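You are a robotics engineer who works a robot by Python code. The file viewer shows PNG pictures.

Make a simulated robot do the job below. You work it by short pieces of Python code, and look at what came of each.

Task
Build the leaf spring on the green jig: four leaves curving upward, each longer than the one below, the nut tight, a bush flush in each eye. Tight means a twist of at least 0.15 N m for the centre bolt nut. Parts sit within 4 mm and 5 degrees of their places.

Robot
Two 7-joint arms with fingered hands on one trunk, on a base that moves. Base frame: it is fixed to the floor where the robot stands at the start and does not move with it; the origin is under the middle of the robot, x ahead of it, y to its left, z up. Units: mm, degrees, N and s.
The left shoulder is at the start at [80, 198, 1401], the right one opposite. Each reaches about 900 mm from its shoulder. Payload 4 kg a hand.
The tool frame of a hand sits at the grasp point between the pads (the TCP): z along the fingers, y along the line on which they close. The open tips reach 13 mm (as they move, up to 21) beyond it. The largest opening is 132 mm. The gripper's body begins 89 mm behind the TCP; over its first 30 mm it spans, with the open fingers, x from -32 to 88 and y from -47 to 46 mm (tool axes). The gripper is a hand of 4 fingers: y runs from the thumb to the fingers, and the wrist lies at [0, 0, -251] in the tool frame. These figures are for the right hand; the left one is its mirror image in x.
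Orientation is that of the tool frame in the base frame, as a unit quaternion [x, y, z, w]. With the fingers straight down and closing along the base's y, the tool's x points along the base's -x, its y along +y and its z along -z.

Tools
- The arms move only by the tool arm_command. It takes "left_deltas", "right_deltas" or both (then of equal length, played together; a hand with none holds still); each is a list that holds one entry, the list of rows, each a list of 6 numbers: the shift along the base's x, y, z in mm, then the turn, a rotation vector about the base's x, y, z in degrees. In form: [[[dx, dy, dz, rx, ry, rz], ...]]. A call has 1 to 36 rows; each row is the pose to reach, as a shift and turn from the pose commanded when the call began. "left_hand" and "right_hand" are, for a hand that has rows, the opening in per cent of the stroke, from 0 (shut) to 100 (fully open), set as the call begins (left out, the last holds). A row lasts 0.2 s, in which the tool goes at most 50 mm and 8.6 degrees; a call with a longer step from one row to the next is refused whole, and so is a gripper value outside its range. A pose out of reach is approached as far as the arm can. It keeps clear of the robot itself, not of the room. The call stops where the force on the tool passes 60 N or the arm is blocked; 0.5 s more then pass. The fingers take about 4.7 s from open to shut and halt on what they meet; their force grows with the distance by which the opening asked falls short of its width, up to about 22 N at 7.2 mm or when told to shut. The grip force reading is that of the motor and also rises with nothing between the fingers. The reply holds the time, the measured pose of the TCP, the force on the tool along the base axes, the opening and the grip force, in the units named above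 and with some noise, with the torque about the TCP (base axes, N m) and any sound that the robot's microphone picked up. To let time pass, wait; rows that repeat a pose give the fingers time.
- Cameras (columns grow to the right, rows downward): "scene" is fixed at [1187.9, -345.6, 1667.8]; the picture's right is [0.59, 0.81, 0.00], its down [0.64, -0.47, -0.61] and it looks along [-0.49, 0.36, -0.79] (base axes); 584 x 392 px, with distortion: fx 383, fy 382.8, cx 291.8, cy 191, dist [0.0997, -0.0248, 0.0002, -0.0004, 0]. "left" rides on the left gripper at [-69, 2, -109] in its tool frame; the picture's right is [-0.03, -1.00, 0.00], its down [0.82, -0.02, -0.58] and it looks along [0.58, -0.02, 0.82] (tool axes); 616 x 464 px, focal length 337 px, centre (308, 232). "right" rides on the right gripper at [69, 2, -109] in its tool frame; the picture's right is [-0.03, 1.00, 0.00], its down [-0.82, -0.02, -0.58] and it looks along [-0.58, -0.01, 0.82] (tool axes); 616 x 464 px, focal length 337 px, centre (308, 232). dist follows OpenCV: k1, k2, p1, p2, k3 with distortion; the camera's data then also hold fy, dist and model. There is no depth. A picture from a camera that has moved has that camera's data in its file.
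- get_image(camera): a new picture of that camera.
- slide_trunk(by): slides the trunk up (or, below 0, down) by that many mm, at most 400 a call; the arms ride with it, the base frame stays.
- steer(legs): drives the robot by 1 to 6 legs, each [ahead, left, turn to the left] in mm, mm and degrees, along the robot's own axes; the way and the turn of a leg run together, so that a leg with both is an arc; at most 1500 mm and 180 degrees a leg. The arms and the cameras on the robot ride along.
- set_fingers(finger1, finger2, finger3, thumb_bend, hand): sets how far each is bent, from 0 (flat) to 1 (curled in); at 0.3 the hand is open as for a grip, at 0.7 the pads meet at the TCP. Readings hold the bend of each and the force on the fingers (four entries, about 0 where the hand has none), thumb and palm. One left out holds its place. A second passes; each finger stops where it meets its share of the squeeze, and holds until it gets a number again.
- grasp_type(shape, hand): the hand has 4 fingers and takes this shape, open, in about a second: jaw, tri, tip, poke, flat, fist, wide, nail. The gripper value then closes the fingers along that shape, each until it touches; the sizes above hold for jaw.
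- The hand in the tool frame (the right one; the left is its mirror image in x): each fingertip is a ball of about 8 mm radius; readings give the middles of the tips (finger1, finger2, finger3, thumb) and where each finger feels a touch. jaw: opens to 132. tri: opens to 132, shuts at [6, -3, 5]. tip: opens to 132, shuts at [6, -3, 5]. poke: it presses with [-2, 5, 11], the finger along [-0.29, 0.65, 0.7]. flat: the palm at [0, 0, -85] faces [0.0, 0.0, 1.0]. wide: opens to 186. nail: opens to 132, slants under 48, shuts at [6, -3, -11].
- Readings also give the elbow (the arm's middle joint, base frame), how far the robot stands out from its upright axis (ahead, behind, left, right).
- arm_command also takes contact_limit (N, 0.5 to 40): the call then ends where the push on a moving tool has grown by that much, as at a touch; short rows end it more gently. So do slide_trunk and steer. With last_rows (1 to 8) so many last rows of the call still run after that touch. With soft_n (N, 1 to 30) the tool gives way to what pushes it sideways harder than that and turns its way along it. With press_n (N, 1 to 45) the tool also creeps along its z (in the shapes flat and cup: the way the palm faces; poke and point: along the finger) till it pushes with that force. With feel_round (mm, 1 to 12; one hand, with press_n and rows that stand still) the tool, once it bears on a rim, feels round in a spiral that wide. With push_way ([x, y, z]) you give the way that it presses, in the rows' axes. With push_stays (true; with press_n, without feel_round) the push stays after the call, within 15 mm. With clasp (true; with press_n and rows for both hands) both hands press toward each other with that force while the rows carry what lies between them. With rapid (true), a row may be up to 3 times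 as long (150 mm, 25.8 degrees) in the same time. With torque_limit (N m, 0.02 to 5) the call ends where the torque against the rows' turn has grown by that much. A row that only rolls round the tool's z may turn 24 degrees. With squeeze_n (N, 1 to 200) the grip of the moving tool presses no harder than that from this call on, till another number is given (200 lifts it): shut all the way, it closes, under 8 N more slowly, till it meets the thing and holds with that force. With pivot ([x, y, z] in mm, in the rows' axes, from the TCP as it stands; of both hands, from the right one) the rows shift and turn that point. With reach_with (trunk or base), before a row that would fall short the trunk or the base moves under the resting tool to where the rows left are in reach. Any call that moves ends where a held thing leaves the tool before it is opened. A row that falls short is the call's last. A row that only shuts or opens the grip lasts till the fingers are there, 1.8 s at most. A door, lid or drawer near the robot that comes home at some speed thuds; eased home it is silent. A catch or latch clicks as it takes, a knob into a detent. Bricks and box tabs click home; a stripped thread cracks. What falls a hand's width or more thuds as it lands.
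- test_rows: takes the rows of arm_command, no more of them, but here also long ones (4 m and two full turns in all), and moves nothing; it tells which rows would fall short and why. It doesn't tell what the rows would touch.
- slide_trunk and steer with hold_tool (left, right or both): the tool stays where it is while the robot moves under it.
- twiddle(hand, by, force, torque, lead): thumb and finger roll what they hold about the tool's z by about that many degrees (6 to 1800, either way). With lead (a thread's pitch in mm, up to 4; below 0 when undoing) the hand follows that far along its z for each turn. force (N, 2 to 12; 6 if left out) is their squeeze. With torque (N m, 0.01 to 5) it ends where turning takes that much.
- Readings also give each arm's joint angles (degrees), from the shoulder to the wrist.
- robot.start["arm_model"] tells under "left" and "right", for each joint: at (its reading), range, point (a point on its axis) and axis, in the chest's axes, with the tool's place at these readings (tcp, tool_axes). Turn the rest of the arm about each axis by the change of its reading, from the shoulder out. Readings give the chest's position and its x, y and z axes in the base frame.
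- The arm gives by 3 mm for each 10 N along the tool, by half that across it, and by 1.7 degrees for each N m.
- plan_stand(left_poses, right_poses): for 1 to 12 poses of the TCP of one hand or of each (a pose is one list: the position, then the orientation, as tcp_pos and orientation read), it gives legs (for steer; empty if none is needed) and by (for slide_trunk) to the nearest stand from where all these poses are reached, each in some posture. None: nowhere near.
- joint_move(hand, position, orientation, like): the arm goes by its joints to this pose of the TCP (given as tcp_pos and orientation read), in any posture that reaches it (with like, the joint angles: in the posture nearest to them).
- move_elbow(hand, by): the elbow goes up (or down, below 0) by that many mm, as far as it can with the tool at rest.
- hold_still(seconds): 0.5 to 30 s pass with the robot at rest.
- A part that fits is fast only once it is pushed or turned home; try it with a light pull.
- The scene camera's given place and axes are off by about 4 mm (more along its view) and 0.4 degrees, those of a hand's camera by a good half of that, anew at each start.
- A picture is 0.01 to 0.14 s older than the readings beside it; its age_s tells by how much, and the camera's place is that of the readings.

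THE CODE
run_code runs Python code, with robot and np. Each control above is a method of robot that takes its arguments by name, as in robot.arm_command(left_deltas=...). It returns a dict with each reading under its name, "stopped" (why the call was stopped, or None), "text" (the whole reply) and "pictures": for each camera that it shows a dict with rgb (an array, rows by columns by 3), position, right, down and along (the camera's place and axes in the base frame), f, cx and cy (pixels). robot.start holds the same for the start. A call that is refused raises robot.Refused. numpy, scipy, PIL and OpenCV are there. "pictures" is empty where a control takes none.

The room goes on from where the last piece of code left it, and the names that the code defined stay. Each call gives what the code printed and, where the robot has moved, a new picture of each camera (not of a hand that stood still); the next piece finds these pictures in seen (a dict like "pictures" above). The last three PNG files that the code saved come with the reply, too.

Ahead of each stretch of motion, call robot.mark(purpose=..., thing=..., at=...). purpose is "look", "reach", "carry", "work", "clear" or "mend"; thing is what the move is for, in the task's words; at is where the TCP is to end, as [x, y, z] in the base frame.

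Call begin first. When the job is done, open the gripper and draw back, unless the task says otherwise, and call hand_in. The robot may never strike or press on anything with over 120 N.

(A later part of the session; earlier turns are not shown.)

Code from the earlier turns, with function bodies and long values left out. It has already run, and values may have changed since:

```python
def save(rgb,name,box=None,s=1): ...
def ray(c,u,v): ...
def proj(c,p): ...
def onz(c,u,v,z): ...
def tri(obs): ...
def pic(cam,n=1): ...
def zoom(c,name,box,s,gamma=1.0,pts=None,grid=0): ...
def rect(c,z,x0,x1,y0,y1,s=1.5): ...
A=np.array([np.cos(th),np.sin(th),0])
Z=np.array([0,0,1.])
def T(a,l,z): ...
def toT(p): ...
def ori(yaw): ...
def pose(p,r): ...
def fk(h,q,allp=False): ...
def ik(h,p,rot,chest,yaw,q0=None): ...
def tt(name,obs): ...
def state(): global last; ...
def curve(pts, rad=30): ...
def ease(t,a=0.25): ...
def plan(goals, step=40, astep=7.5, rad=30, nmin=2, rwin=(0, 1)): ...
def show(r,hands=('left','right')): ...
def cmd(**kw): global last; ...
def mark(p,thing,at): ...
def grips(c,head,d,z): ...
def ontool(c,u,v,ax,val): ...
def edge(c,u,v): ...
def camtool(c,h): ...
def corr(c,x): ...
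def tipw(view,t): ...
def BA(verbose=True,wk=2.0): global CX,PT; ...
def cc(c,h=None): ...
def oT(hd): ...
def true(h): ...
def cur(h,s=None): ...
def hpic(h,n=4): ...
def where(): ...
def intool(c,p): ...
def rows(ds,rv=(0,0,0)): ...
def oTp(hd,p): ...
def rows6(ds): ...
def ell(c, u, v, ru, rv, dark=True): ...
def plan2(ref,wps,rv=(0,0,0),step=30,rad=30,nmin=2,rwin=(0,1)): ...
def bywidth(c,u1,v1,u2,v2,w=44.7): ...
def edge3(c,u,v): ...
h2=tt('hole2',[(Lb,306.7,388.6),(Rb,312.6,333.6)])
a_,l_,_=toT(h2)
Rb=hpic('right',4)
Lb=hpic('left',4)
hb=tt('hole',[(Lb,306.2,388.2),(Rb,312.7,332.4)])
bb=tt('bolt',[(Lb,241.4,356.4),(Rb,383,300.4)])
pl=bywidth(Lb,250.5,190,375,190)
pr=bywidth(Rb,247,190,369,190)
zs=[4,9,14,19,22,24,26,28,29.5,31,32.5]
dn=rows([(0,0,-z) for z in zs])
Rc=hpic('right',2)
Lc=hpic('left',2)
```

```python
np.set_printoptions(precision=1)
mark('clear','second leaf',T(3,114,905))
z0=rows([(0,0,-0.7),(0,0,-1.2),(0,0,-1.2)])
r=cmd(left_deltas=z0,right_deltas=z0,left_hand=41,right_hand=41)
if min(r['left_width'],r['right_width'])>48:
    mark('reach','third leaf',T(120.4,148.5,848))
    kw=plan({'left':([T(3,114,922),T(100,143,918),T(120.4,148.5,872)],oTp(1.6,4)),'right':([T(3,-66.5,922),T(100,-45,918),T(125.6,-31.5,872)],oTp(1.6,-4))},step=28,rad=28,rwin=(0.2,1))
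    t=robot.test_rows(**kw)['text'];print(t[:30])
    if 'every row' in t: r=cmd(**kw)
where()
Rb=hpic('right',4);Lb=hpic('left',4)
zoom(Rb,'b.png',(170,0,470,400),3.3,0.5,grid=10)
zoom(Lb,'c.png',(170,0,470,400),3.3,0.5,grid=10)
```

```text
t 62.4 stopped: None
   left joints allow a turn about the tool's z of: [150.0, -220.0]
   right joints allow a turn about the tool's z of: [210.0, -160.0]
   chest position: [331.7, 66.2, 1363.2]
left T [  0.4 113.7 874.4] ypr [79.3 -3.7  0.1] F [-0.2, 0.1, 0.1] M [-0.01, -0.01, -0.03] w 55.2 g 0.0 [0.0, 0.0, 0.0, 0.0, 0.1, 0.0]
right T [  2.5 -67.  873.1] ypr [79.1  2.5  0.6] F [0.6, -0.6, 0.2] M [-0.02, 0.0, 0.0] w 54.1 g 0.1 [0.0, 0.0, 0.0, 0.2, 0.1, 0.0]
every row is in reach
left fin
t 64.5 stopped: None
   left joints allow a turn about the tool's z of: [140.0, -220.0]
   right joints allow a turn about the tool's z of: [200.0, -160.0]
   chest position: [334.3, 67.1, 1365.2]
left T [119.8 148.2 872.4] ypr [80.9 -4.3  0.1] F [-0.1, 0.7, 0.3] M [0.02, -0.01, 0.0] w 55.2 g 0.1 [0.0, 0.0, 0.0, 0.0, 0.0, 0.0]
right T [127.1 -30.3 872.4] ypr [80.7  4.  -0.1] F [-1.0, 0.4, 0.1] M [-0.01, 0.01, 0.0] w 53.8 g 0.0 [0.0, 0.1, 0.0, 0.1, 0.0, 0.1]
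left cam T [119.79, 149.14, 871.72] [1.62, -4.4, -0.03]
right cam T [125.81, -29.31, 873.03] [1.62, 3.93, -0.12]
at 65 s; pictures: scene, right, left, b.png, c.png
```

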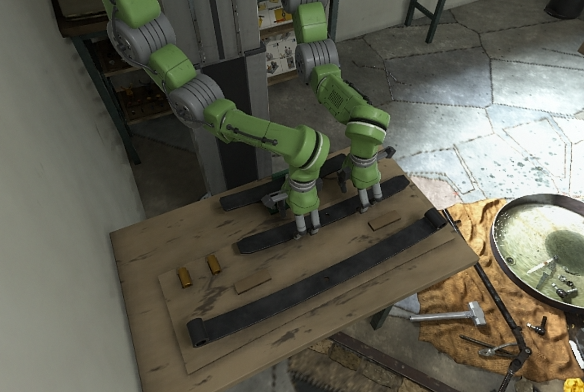

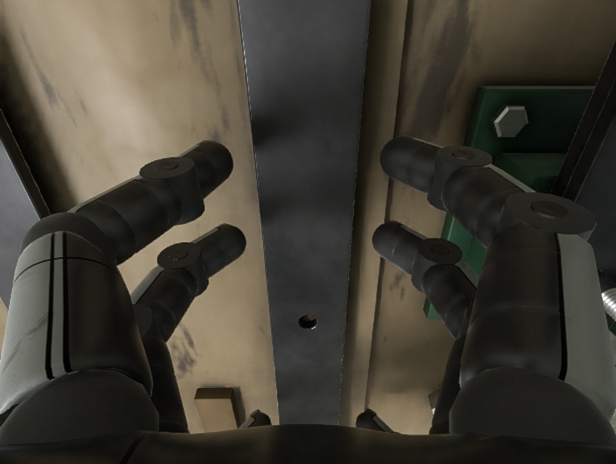

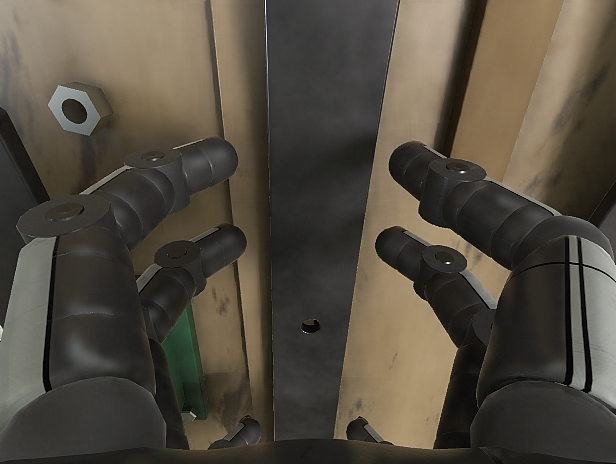

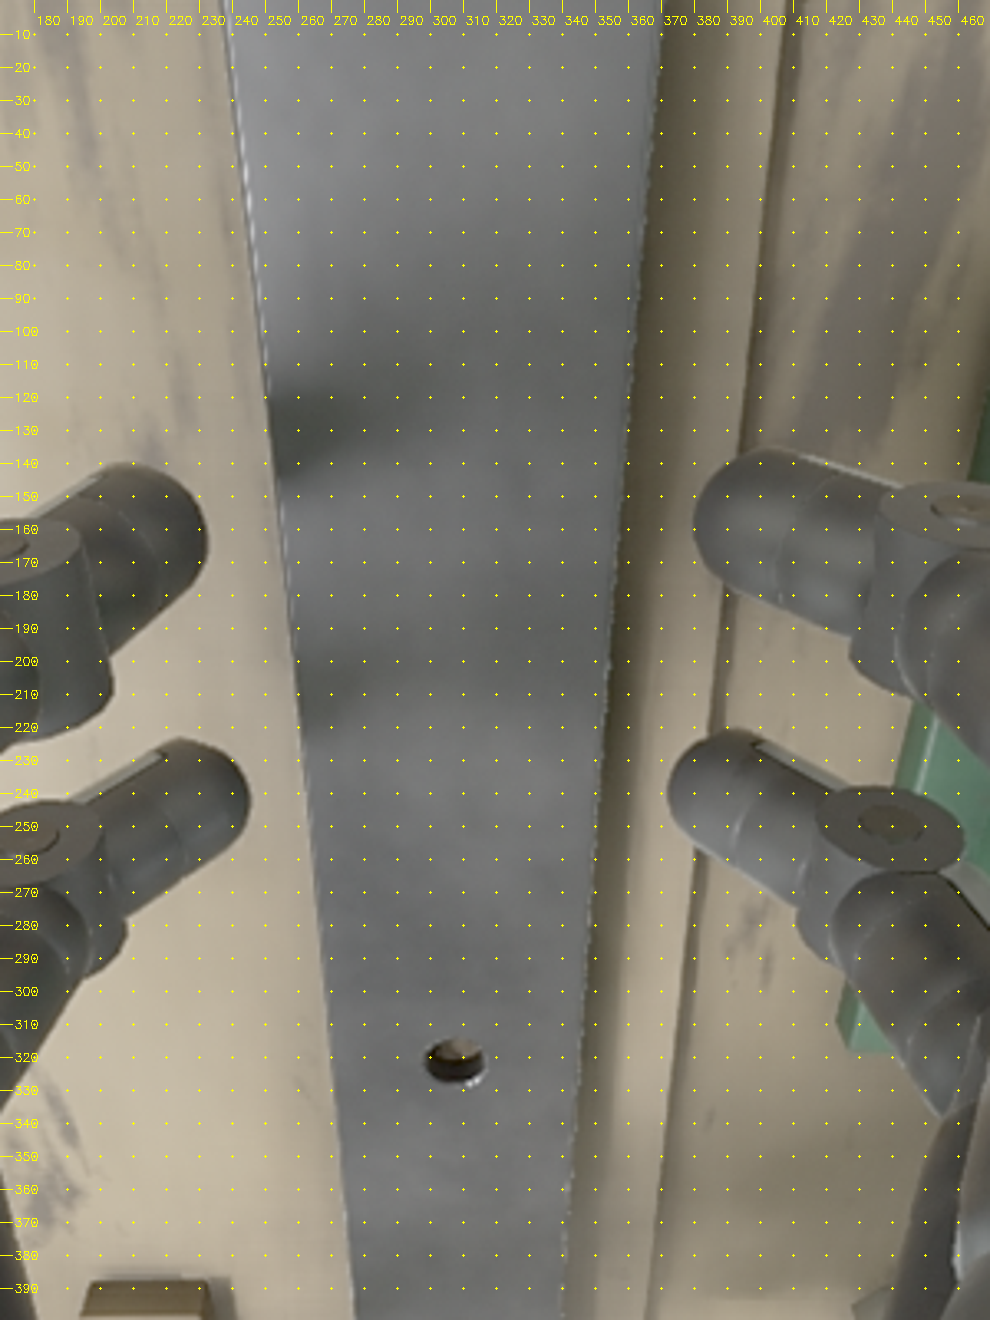

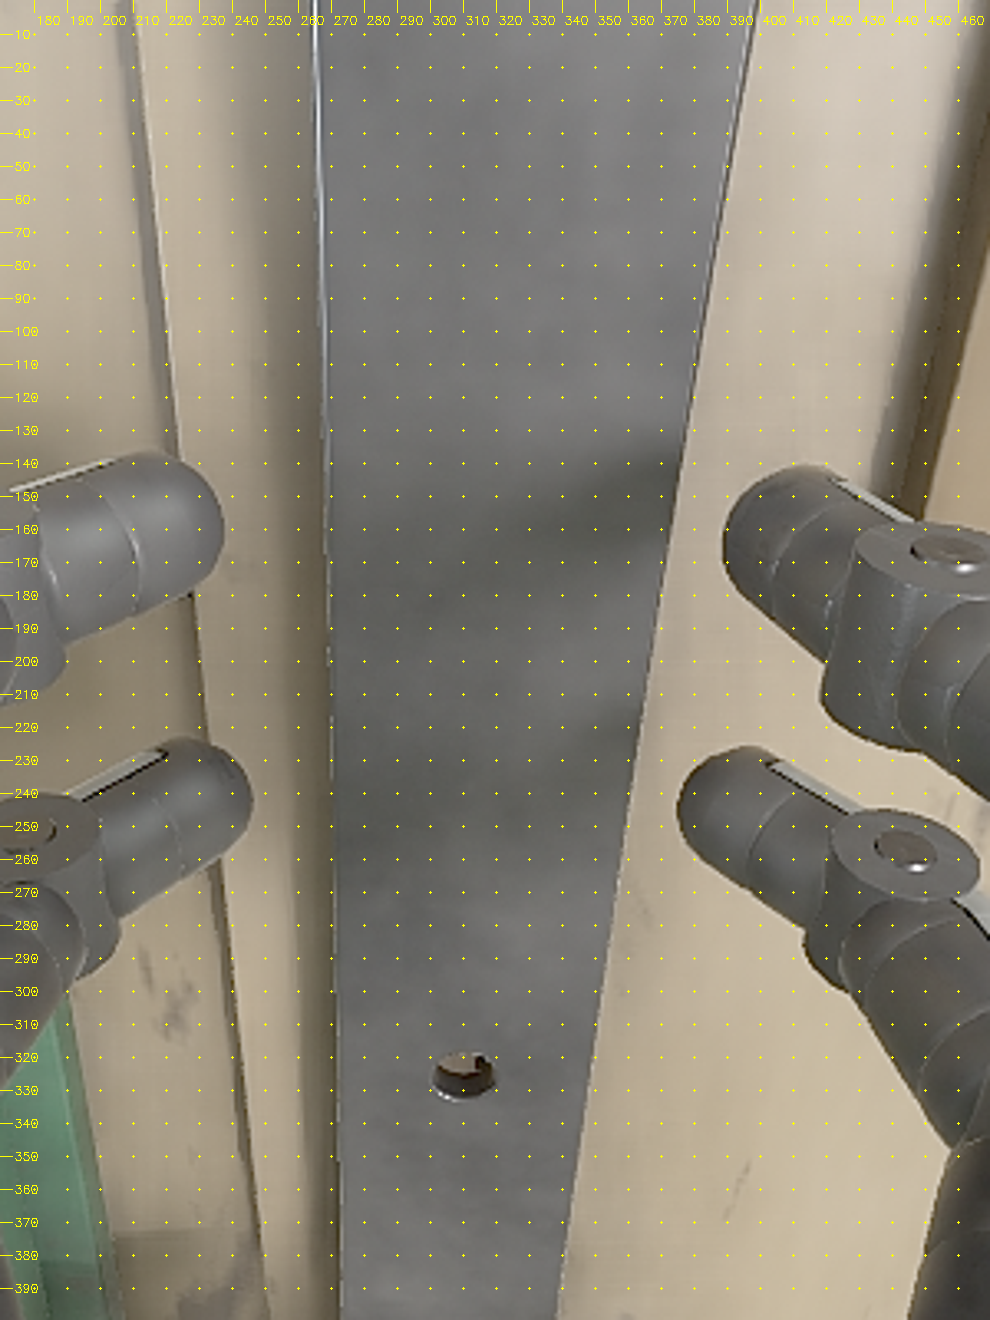

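```python
tt('hole3',[(Lb,310.3,325.6),(Rb,307.7,321)])
for x in [(238.5,10,369.7,10),(248.3,100,362.3,100),(259,200,354.5,200),(268.5,300,346.7,300)]: print('R',bywidth(Rb,*x))
for x in [(264.5,10,398,10),(266.5,100,383,100),(269,200,367.3,200),(271.3,300,352,300)]: print('L',bywidth(Lb,*x))
Lnut=Lb
zoom(Lnut,'a.png',(35,65,125,150),10,0.7,grid=10)
```

```text
hole3 [800.4  55.6 843.6] T [125.1  60.7 843.6] [1.3, 1.3]
R [127.8 -94.5 851.1]
R [127.5 -65.1 848.7]
R [127.  -20.4 845.8]
R [126.5  43.8 843.9]
L [122.7 214.2 849.4]
L [122.8 185.4 847.3]
L [123.1 142.  845.1]
L [123.6  79.9 843. ]
at 65 s; pictures: a.png
```

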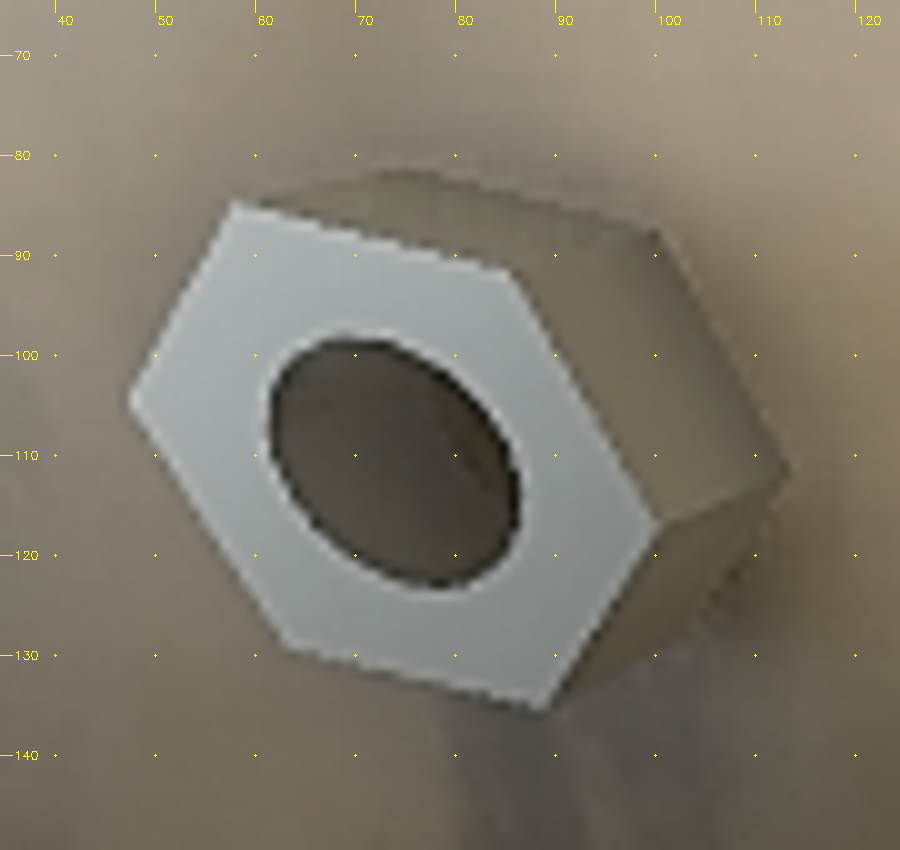

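```python
kw=plan({'left':([T(123,150.5,862),T(123,150.5,846.8)],oTp(0.5,2.9)),'right':([T(127.1,-29.3,862),T(127.1,-29.3,847.5)],oTp(0.5,-3.3))},step=9,rad=5)
r=cmd(**kw)
where()
if max(r['left_finger forces']+r['right_finger forces'])<2:
    r=cmd(left_deltas=rows([(0,0,0)]),right_deltas=rows([(0,0,0)]),left_hand=0,right_hand=0)
    for h in('left','right'):print(r[h+'_fingertips'],r.get(h+'_touch'))
Rb=hpic('right',3);Lb=hpic('left',3)
zoom(Rb,'b.png',(170,110,470,420),3.5,0.5,grid=10)
zoom(Lb,'c.png',(170,110,470,420),3.5,0.5,grid=10)
```

```text
t 65.8 stopped: None
   left joints allow a turn about the tool's z of: [140.0, -220.0]
   right joints allow a turn about the tool's z of: [190.0, -160.0]
   chest position: [334.4, 67.0, 1365.2]
left T [124.6 149.5 846. ] ypr [79.7 -2.6 -0.3] F [-0.3, 0.1, -0.2] M [-0.03, -0.02, 0.01] w 55.2 g 0.1 [0.0, 0.1, 0.1, 0.0, 0.0, 0.0]
right T [126.4 -31.  845.3] ypr [79.7  3.5 -0.1] F [0.3, 0.2, -0.1] M [-0.01, 0.0, -0.02] w 53.8 g 0.0 [0.0, 0.0, 0.0, 0.0, 0.0, 0.1]
left cam T [125.4, 150.28, 846.87] [0.41, -2.72, -0.39]
right cam T [126.42, -30.54, 846.4] [0.44, 3.4, -0.09]
t 67.9 stopped: None
   left joints allow a turn about the tool's z of: [140.0, -220.0]
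   right joints allow a turn about the tool's z of: [190.0, -160.0]
   chest position: [334.7, 67.1, 1365.2]
left T [124.4 149.5 845.5] ypr [79.6 -2.6 -0.2] F [-0.6, 0.0, -0.3] M [0.03, 0.01, 0.04] w 41.3 g 21.9 [19.4, 18.7, 19.2, 0.1, 19.0, 0.0]
right T [126.5 -31.9 846.5] ypr [79.7  3.5 -0.1] F [-0.1, 1.1, -0.2] M [0.02, 0.03, 0.01] w 40.3 g 21.8 [19.5, 19.2, 19.3, 0.0, 19.7, 0.0]
[[-17.5, 26.4, 4.0], [17.9, 26.7, 4.6], [18.2, -27.6, 5.7], [-17.4, -26.7, 3.7]] [[-18.9, 22.4, 4.6], [17.4, 22.6, 5.8], [18.3, -23.0, 4.9], [-17.3, -23.2, 4.4]]
[[18.1, 27.2, 5.3], [-17.9, 27.5, 5.5], [-17.3, -25.9, 4.9], [17.8, -26.2, 4.6]] [[17.8, 23.1, 5.2], [-18.3, 23.4, 4.4], [-18.1, -22.1, 5.2], [17.7, -21.8, 4.4]]
at 68 s; pictures: scene, right, left, b.png, c.png
```

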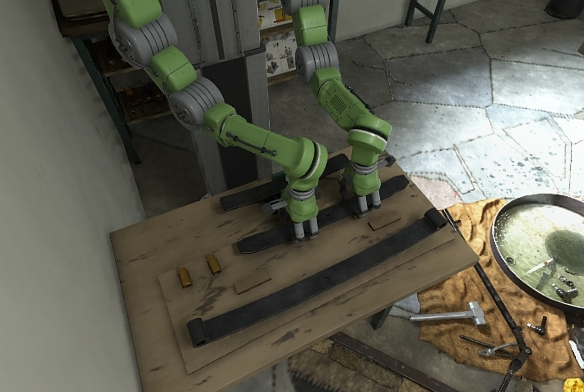

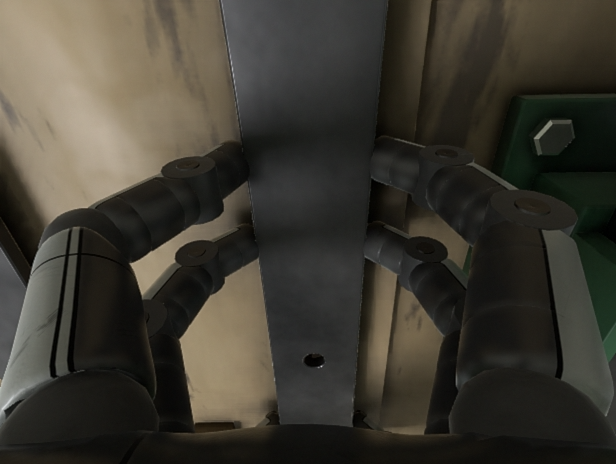

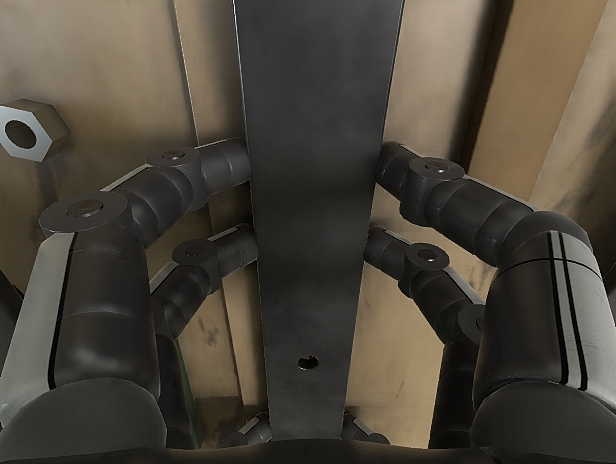

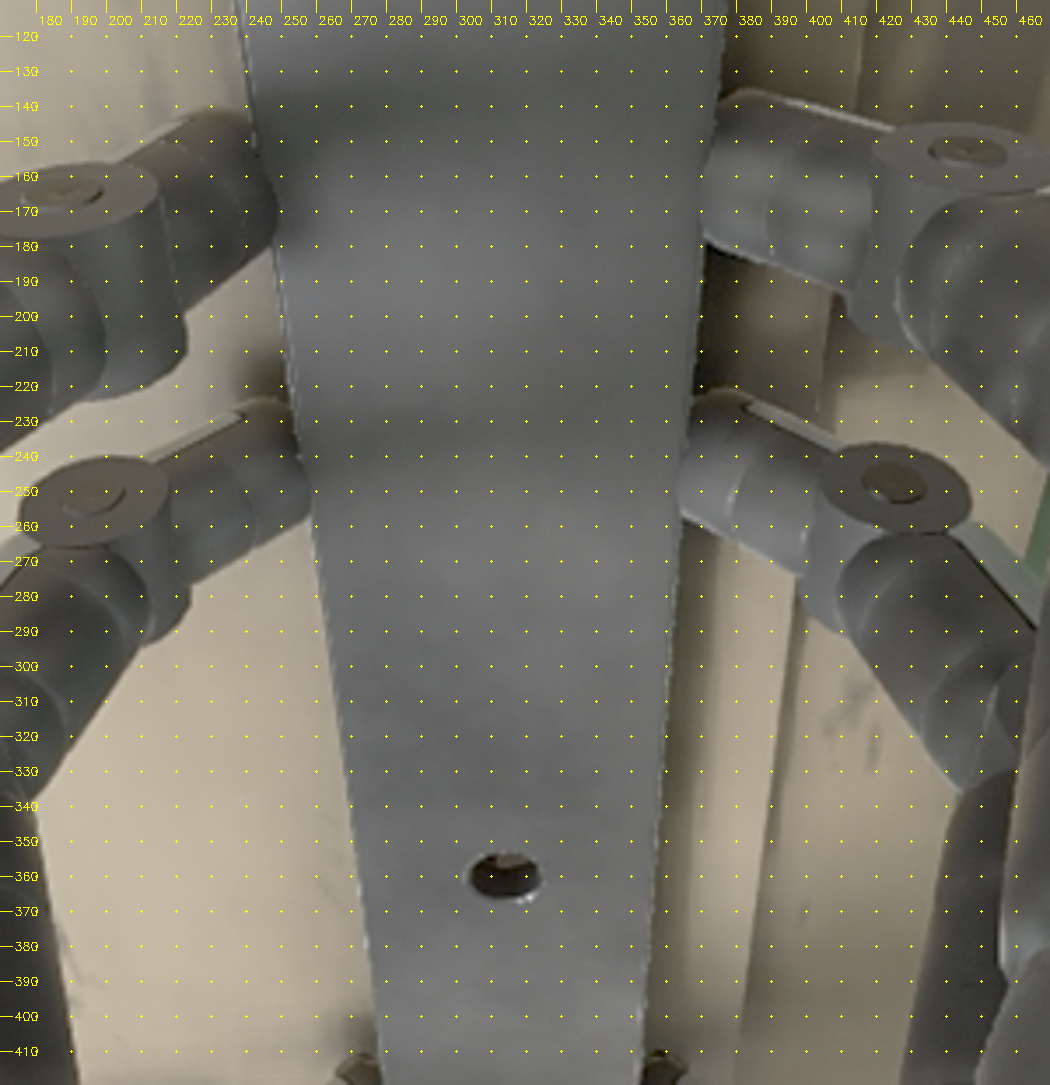

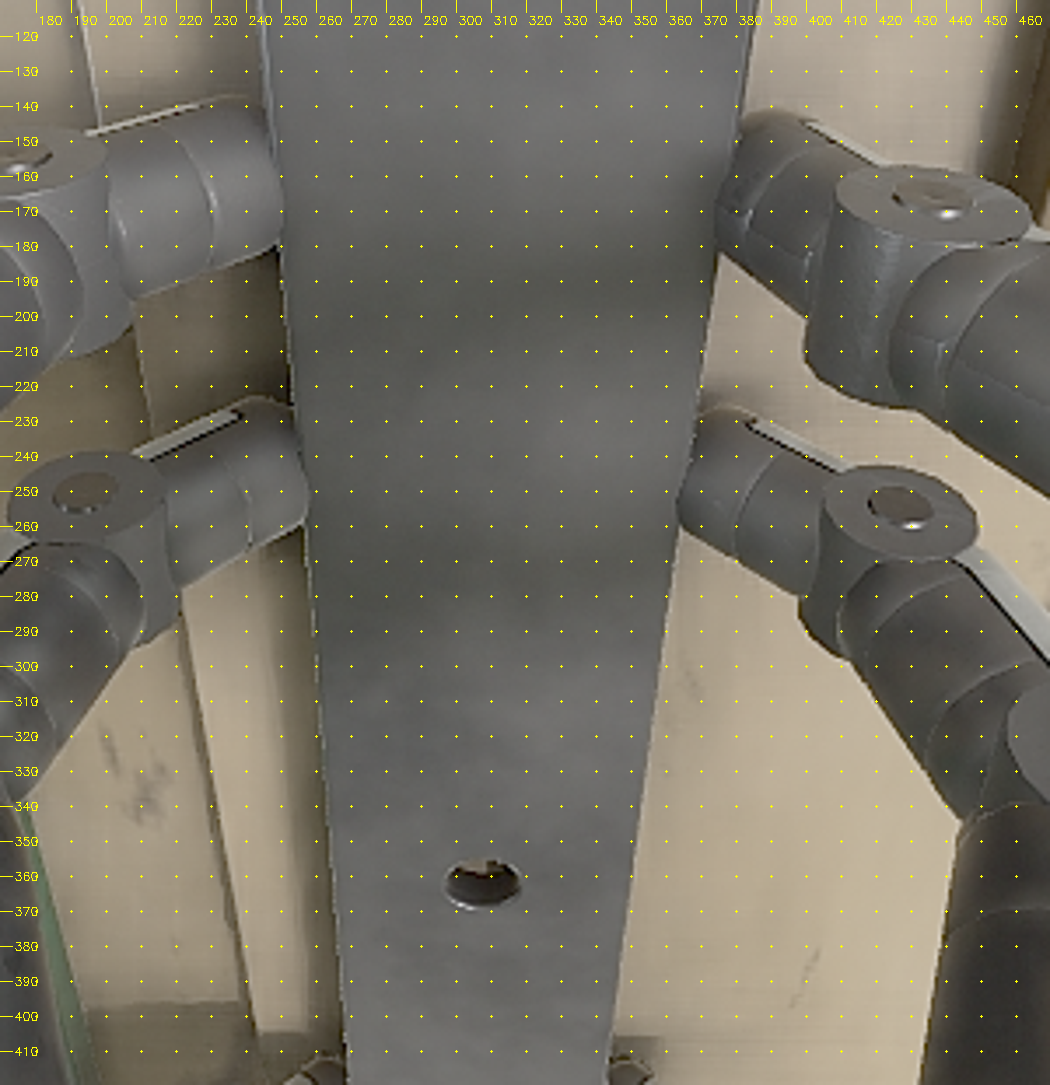

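```python
Lnut2=Lb
h3=tt('hole3',[(Lb,307.7,362),(Rb,313.8,360)])
mark('carry','third leaf',T(2.7,93.5,882))
a_,l_,_=toT(h3)
r=cmd(**plan2(h3,[T(a_,l_,925),T(41,3.3,925)],rv=-Z*0.5,step=24,rad=40,rwin=(0.2,0.9)))
where()
Rb=hpic('right',4);Lb=hpic('left',4)
zoom(Rb,'b.png',(220,260,460,420),6,0.6,grid=10)
zoom(Lb,'c.png',(160,260,400,420),6,0.6,grid=10)
```

```text
hole3 [800.5  54.9 844.8] T [125.3  60.  844.8] [0.6, 0.6]
t 70.3 stopped: None
   left joints allow a turn about the tool's z of: [140.0, -220.0]
   right joints allow a turn about the tool's z of: [220.0, -150.0]
   chest position: [334.3, 66.7, 1365.2]
left T [ 40.5  91.8 925.6] ypr [79.1 -2.6 -0.3] F [-0.6, -0.5, -6.0] M [-0.07, -0.01, 0.02] w 41.3 g 22.1 [19.9, 19.2, 20.1, 0.1, 18.6, 0.0]
right T [ 41.6 -86.3 928.4] ypr [79.4  3.5 -0.2] F [1.0, 0.8, -6.1] M [-0.04, -0.01, -0.07] w 40.5 g 22.7 [19.9, 19.2, 19.6, 0.0, 19.6, 0.0]
left cam T [39.91, 92.81, 927.09] [-0.1, -2.52, -0.37]
right cam T [40.92, -87.46, 928.0] [0.26, 3.5, -0.18]
at 70 s; pictures: scene, right, left, b.png, c.png
```

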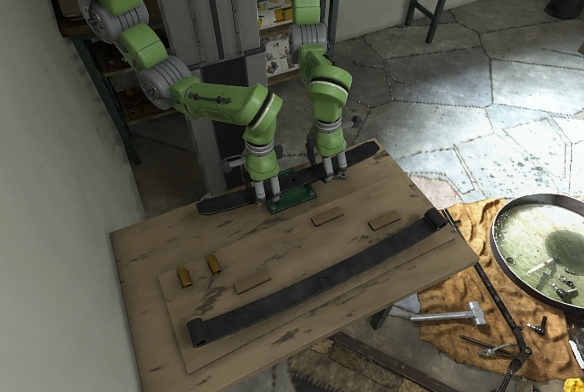

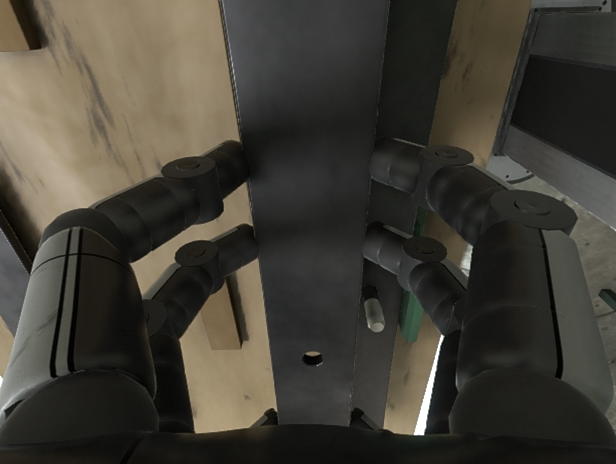

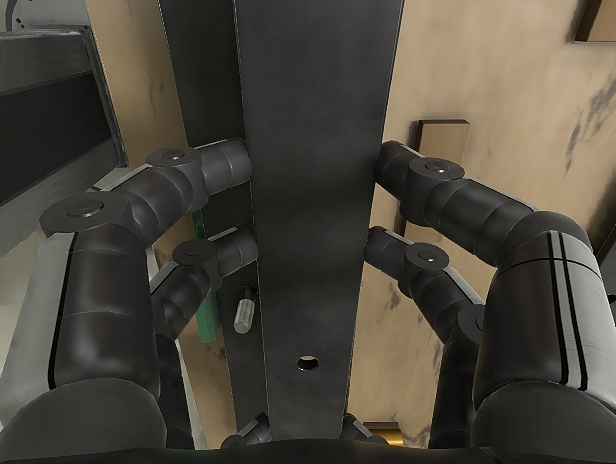

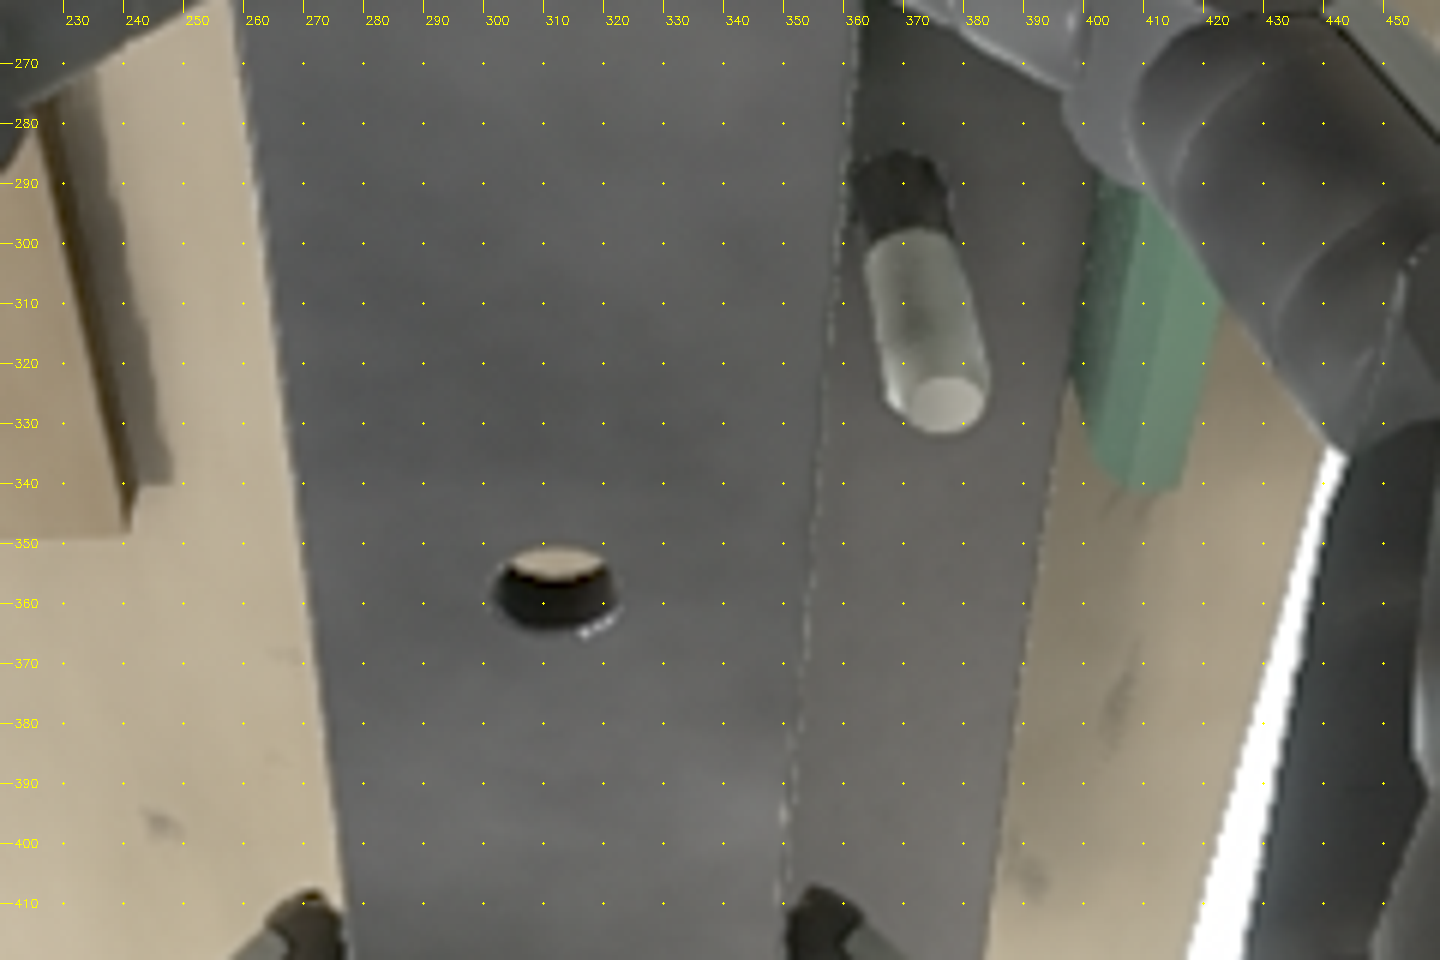

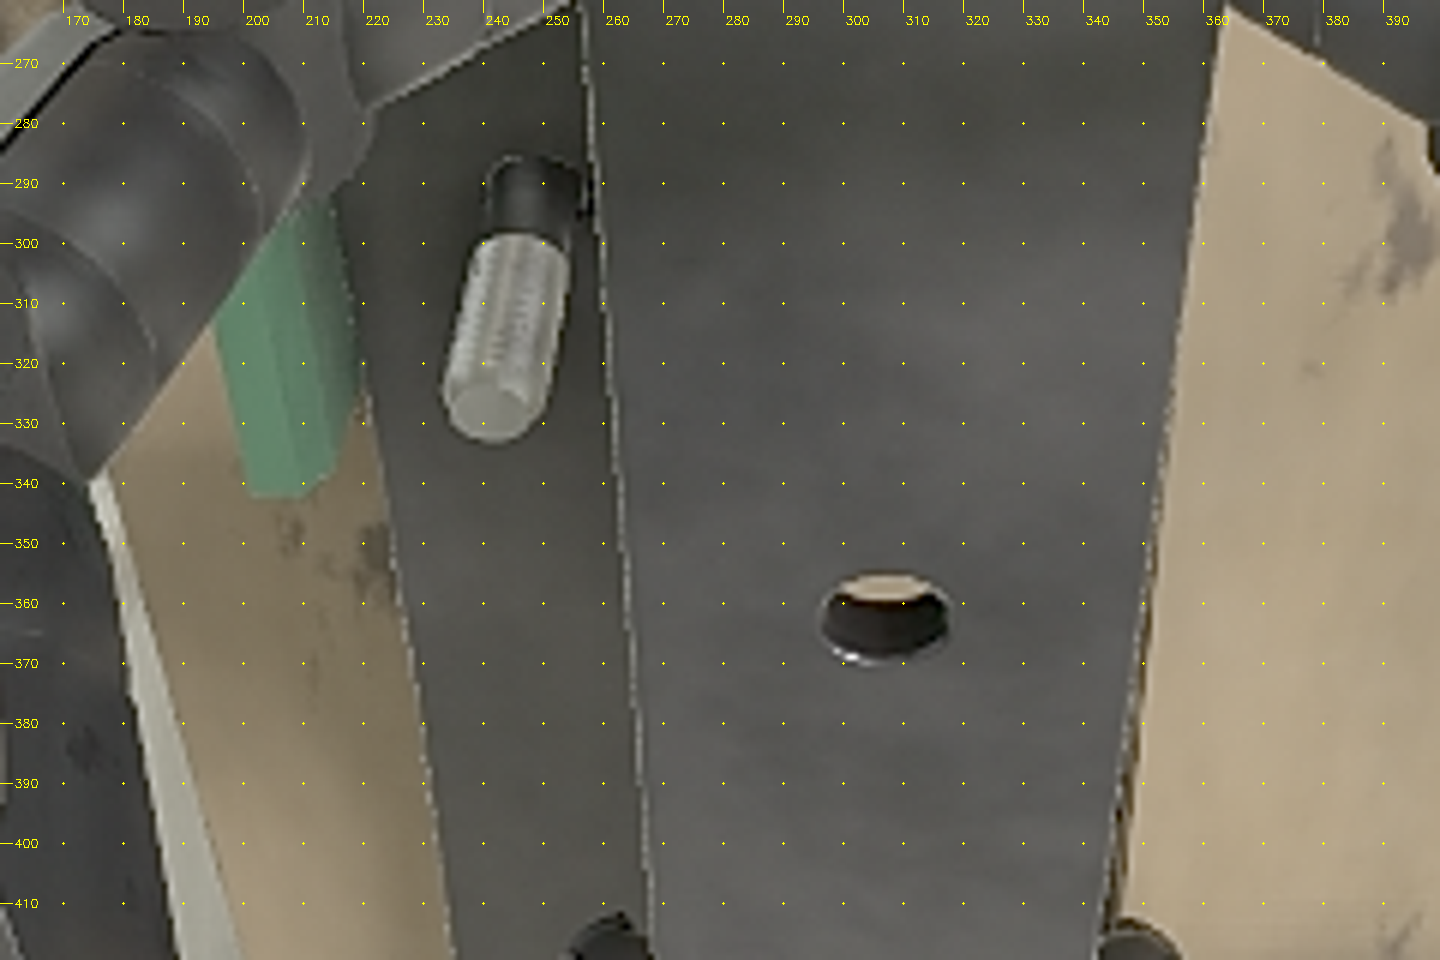

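```python
np.set_printoptions(precision=2)
hb=tt('hole',[(Lb,307,361.9),(Rb,312.2,357.6)])
bb=tt('bolt',[(Lb,241.5,328.5),(Rb,376.6,327)])
print(toT(bb)-toT(hb))
tt('L2 top',[(Lb,248.5,291.5),(Rb,369.5,290.3)])
r=cmd(**plan2(hb,[bb+[0,0,15]+0.2*A,bb+[0,0,9]+0.2*A],step=12,rad=5))
zs=[2.5,5,7.5,10,14,18,22,25,27,29,31,33,35,36.5]
dn=rows([(0,0,-z) for z in zs])
r=cmd(left_deltas=dn,right_deltas=dn,contact_limit=6)
where()
Rc=hpic('right',2);Lc=hpic('left',2)
zoom(Rc,'b.png',(180,130,440,430),4,0.6,grid=10)
zoom(Lc,'c.png',(180,130,440,450),4,0.6,grid=10)
```

```text
hole [706.18  14.1  925.64] T [ 40.23   2.41 925.64] [0.9, 0.9]
bolt [669.4   22.09 904.17] T [  2.61   3.43 904.17] [0.7, 0.7]
[-37.62   1.02 -21.47]
L2 top [668.88  21.65 872.77] T [  2.18   2.91 872.77] [0.7, 0.7]
t 71.9 stopped: None
   left joints allow a turn about the tool's z of: [150.0, -220.0]
   right joints allow a turn about the tool's z of: [220.0, -150.0]
   chest position: [334.2, 66.7, 1365.2]
left T [  3.64  93.3  913.6 ] ypr [79.45 -2.68  0.  ] F [0.6, -0.1, -5.2] M [-0.07, -0.01, 0.08] w 41.3 g 22.1 [20.0, 18.8, 20.6, 0.1, 18.7, 0.2]
right T [  4.46 -87.7  916.7 ] ypr [79.44  3.56 -0.17] F [-0.2, 0.3, -6.0] M [-0.02, 0.05, 0.02] w 40.5 g 22.0 [19.3, 20.0, 18.9, 0.0, 20.0, 0.0]
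t 74.4 stopped: stopped in row 10 (left hand): the force on the tool changed by as much as was asked; the commanded pose now lies on the row's line, as far along as the tool got
   left joints allow a turn about the tool's z of: [150.0, -220.0]
   right joints allow a turn about the tool's z of: [220.0, -160.0]
   chest position: [333.8, 66.7, 1365.0]
   stopped in row 10 (left hand): the force on the tool changed by as much as was asked; the commanded pose now lies on the row's line, as far along as the tool got
left T [  2.13  93.22 892.9 ] ypr [79.29 -2.6   0.08] F [-0.1, 0.0, -4.8] M [-0.05, -0.03, 0.02] w 41.3 g 22.3 [19.6, 19.6, 20.4, 0.0, 18.8, 0.0]
right T [  4.82 -86.92 893.7 ] ypr [79.44  3.56 -0.17] F [0.1, 0.3, -6.8] M [-0.06, 0.05, -0.03] w 40.5 g 21.6 [19.7, 19.7, 19.5, 0.1, 19.9, 0.0]
left cam T [3.16, 93.85, 890.91] [-0.05, -2.66, 0.12]
right cam T [4.68, -87.85, 892.12] [0.22, 3.57, -0.18]
at 74 s; pictures: scene, right, left, b.png, c.png
```

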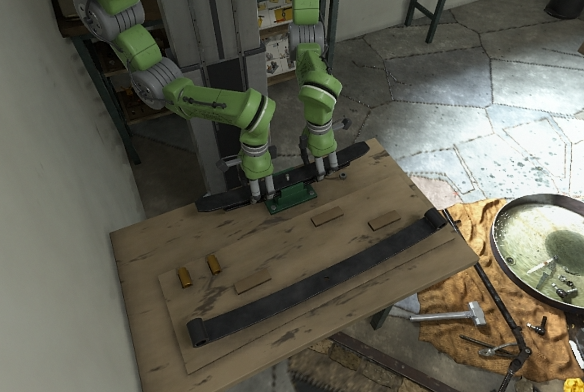

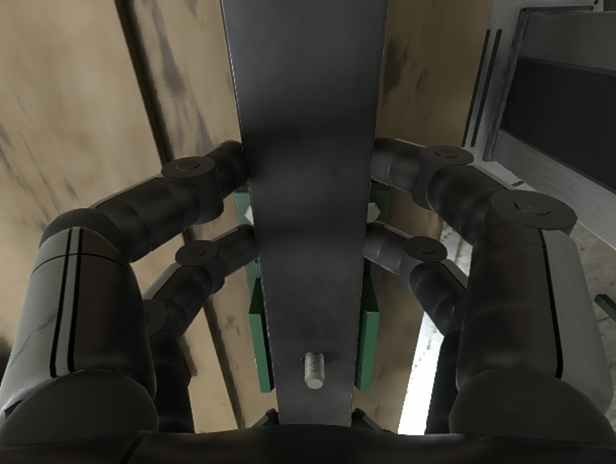

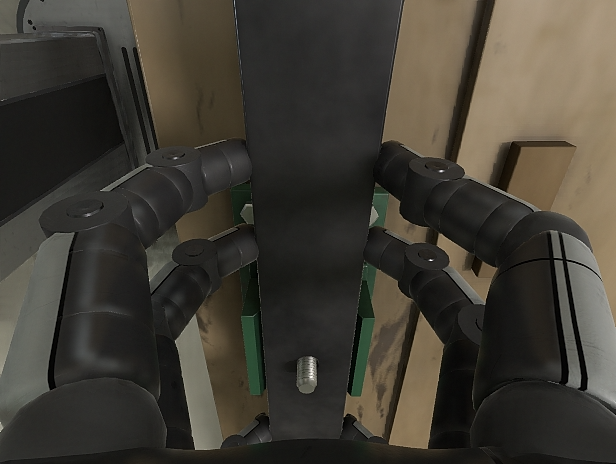

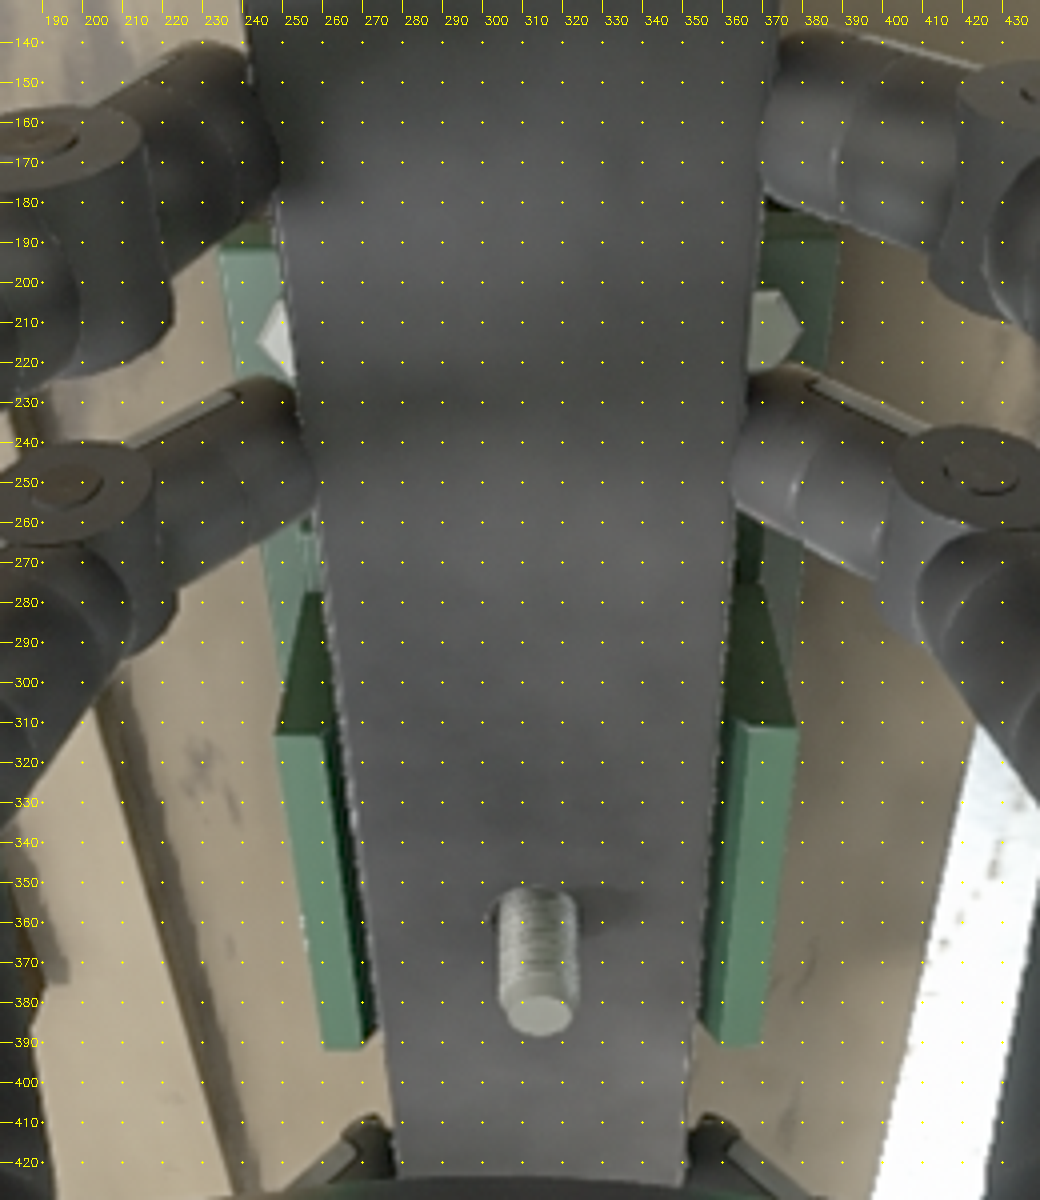

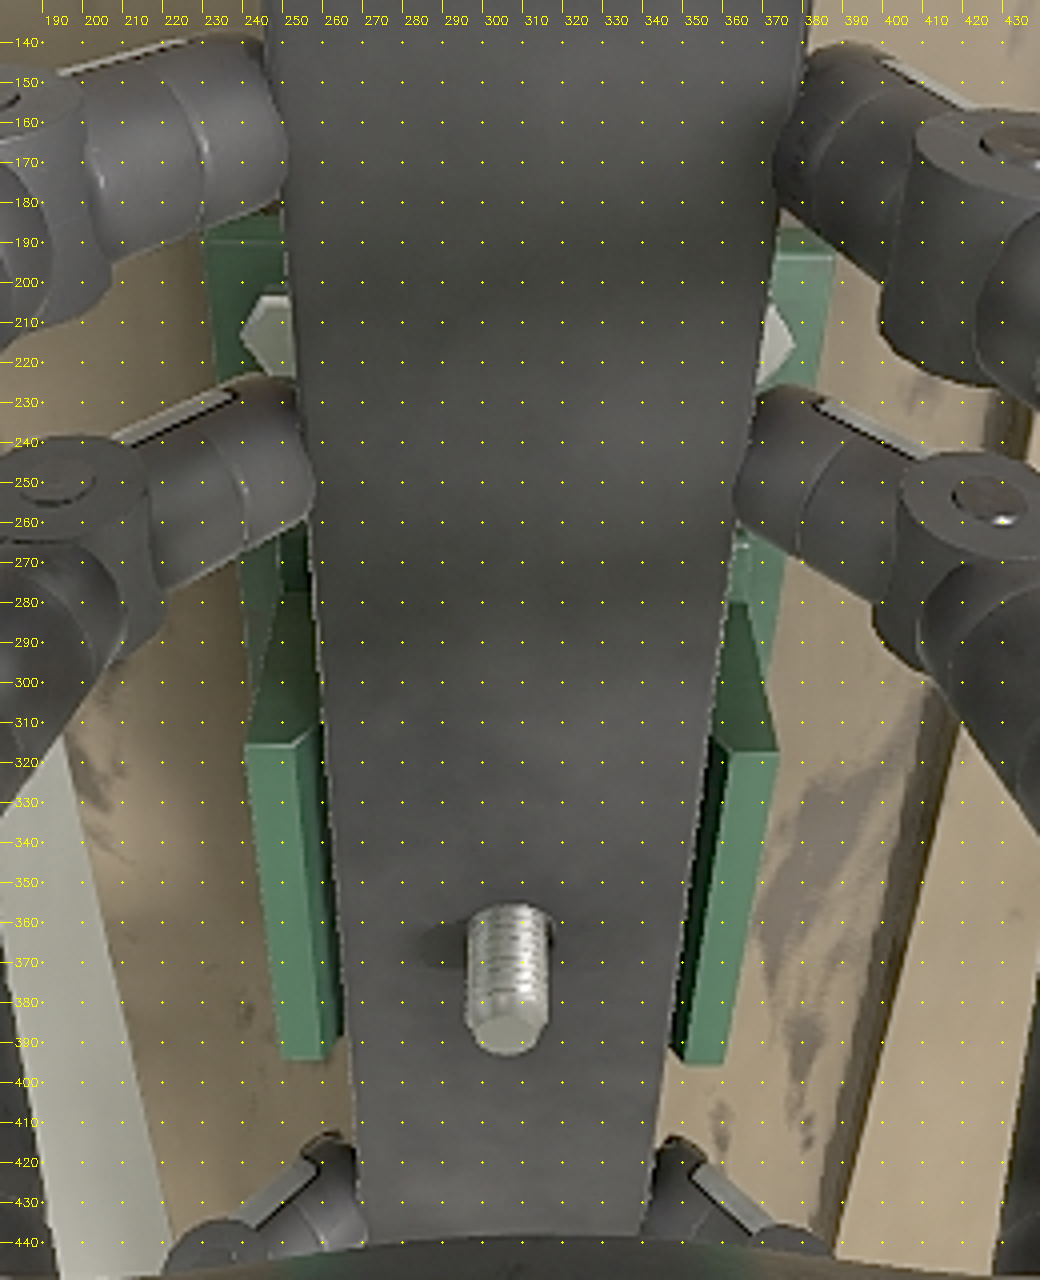

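```python
print(toT(tri([(Lc,307,361.9),(Rc,312.2,357.6)])[0]),toT(tri([(Lc,306.2,387.7),(Rc,314.2,383)])[0]))
zs=[1.5,3,4.5,6,7.5,9,10.5,12,13]
dn=rows([(-0.6,0,-z) for z in zs])
r=cmd(left_deltas=dn,right_deltas=dn,contact_limit=9)
where()
Rc=hpic('right',2);Lc=hpic('left',2)
zoom(Rc,'b.png',(180,130,440,430),4,0.6,grid=10)
zoom(Lc,'c.png',(180,130,440,450),4,0.6,grid=10)
```

```text
[  3.82   2.98 888.89] [  3.17   3.25 903.71]
t 76.8 stopped: stopped in row 9 (left hand): the force on the tool changed by as much as was asked; the commanded pose now lies on the row's line, as far along as the tool got
   left joints allow a turn about the tool's z of: [150.0, -220.0]
   right joints allow a turn about the tool's z of: [220.0, -160.0]
   chest position: [333.5, 66.3, 1363.3]
   stopped in row 9 (left hand): the force on the tool changed by as much as was asked; the commanded pose now lies on the row's line, as far along as the tool got
left T [  0.53  92.51 883.5 ] ypr [79.29 -2.7  -0.15] F [1.8, 0.3, -1.9] M [-0.04, -0.04, 0.06] w 41.3 g 22.1 [19.2, 19.3, 20.5, 0.1, 19.5, 0.0]
right T [  3.09 -87.45 884.1 ] ypr [79.44  3.56 -0.17] F [-0.3, -0.2, -3.9] M [0.0, 0.07, 0.0] w 40.5 g 21.9 [19.5, 19.7, 19.3, 0.0, 19.8, 0.1]
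left cam T [1.78, 93.64, 883.89] [-0.03, -2.77, -0.02]
right cam T [4.37, -86.79, 883.83] [0.16, 3.47, -0.17]
at 77 s; pictures: scene, right, left, b.png, c.png
```

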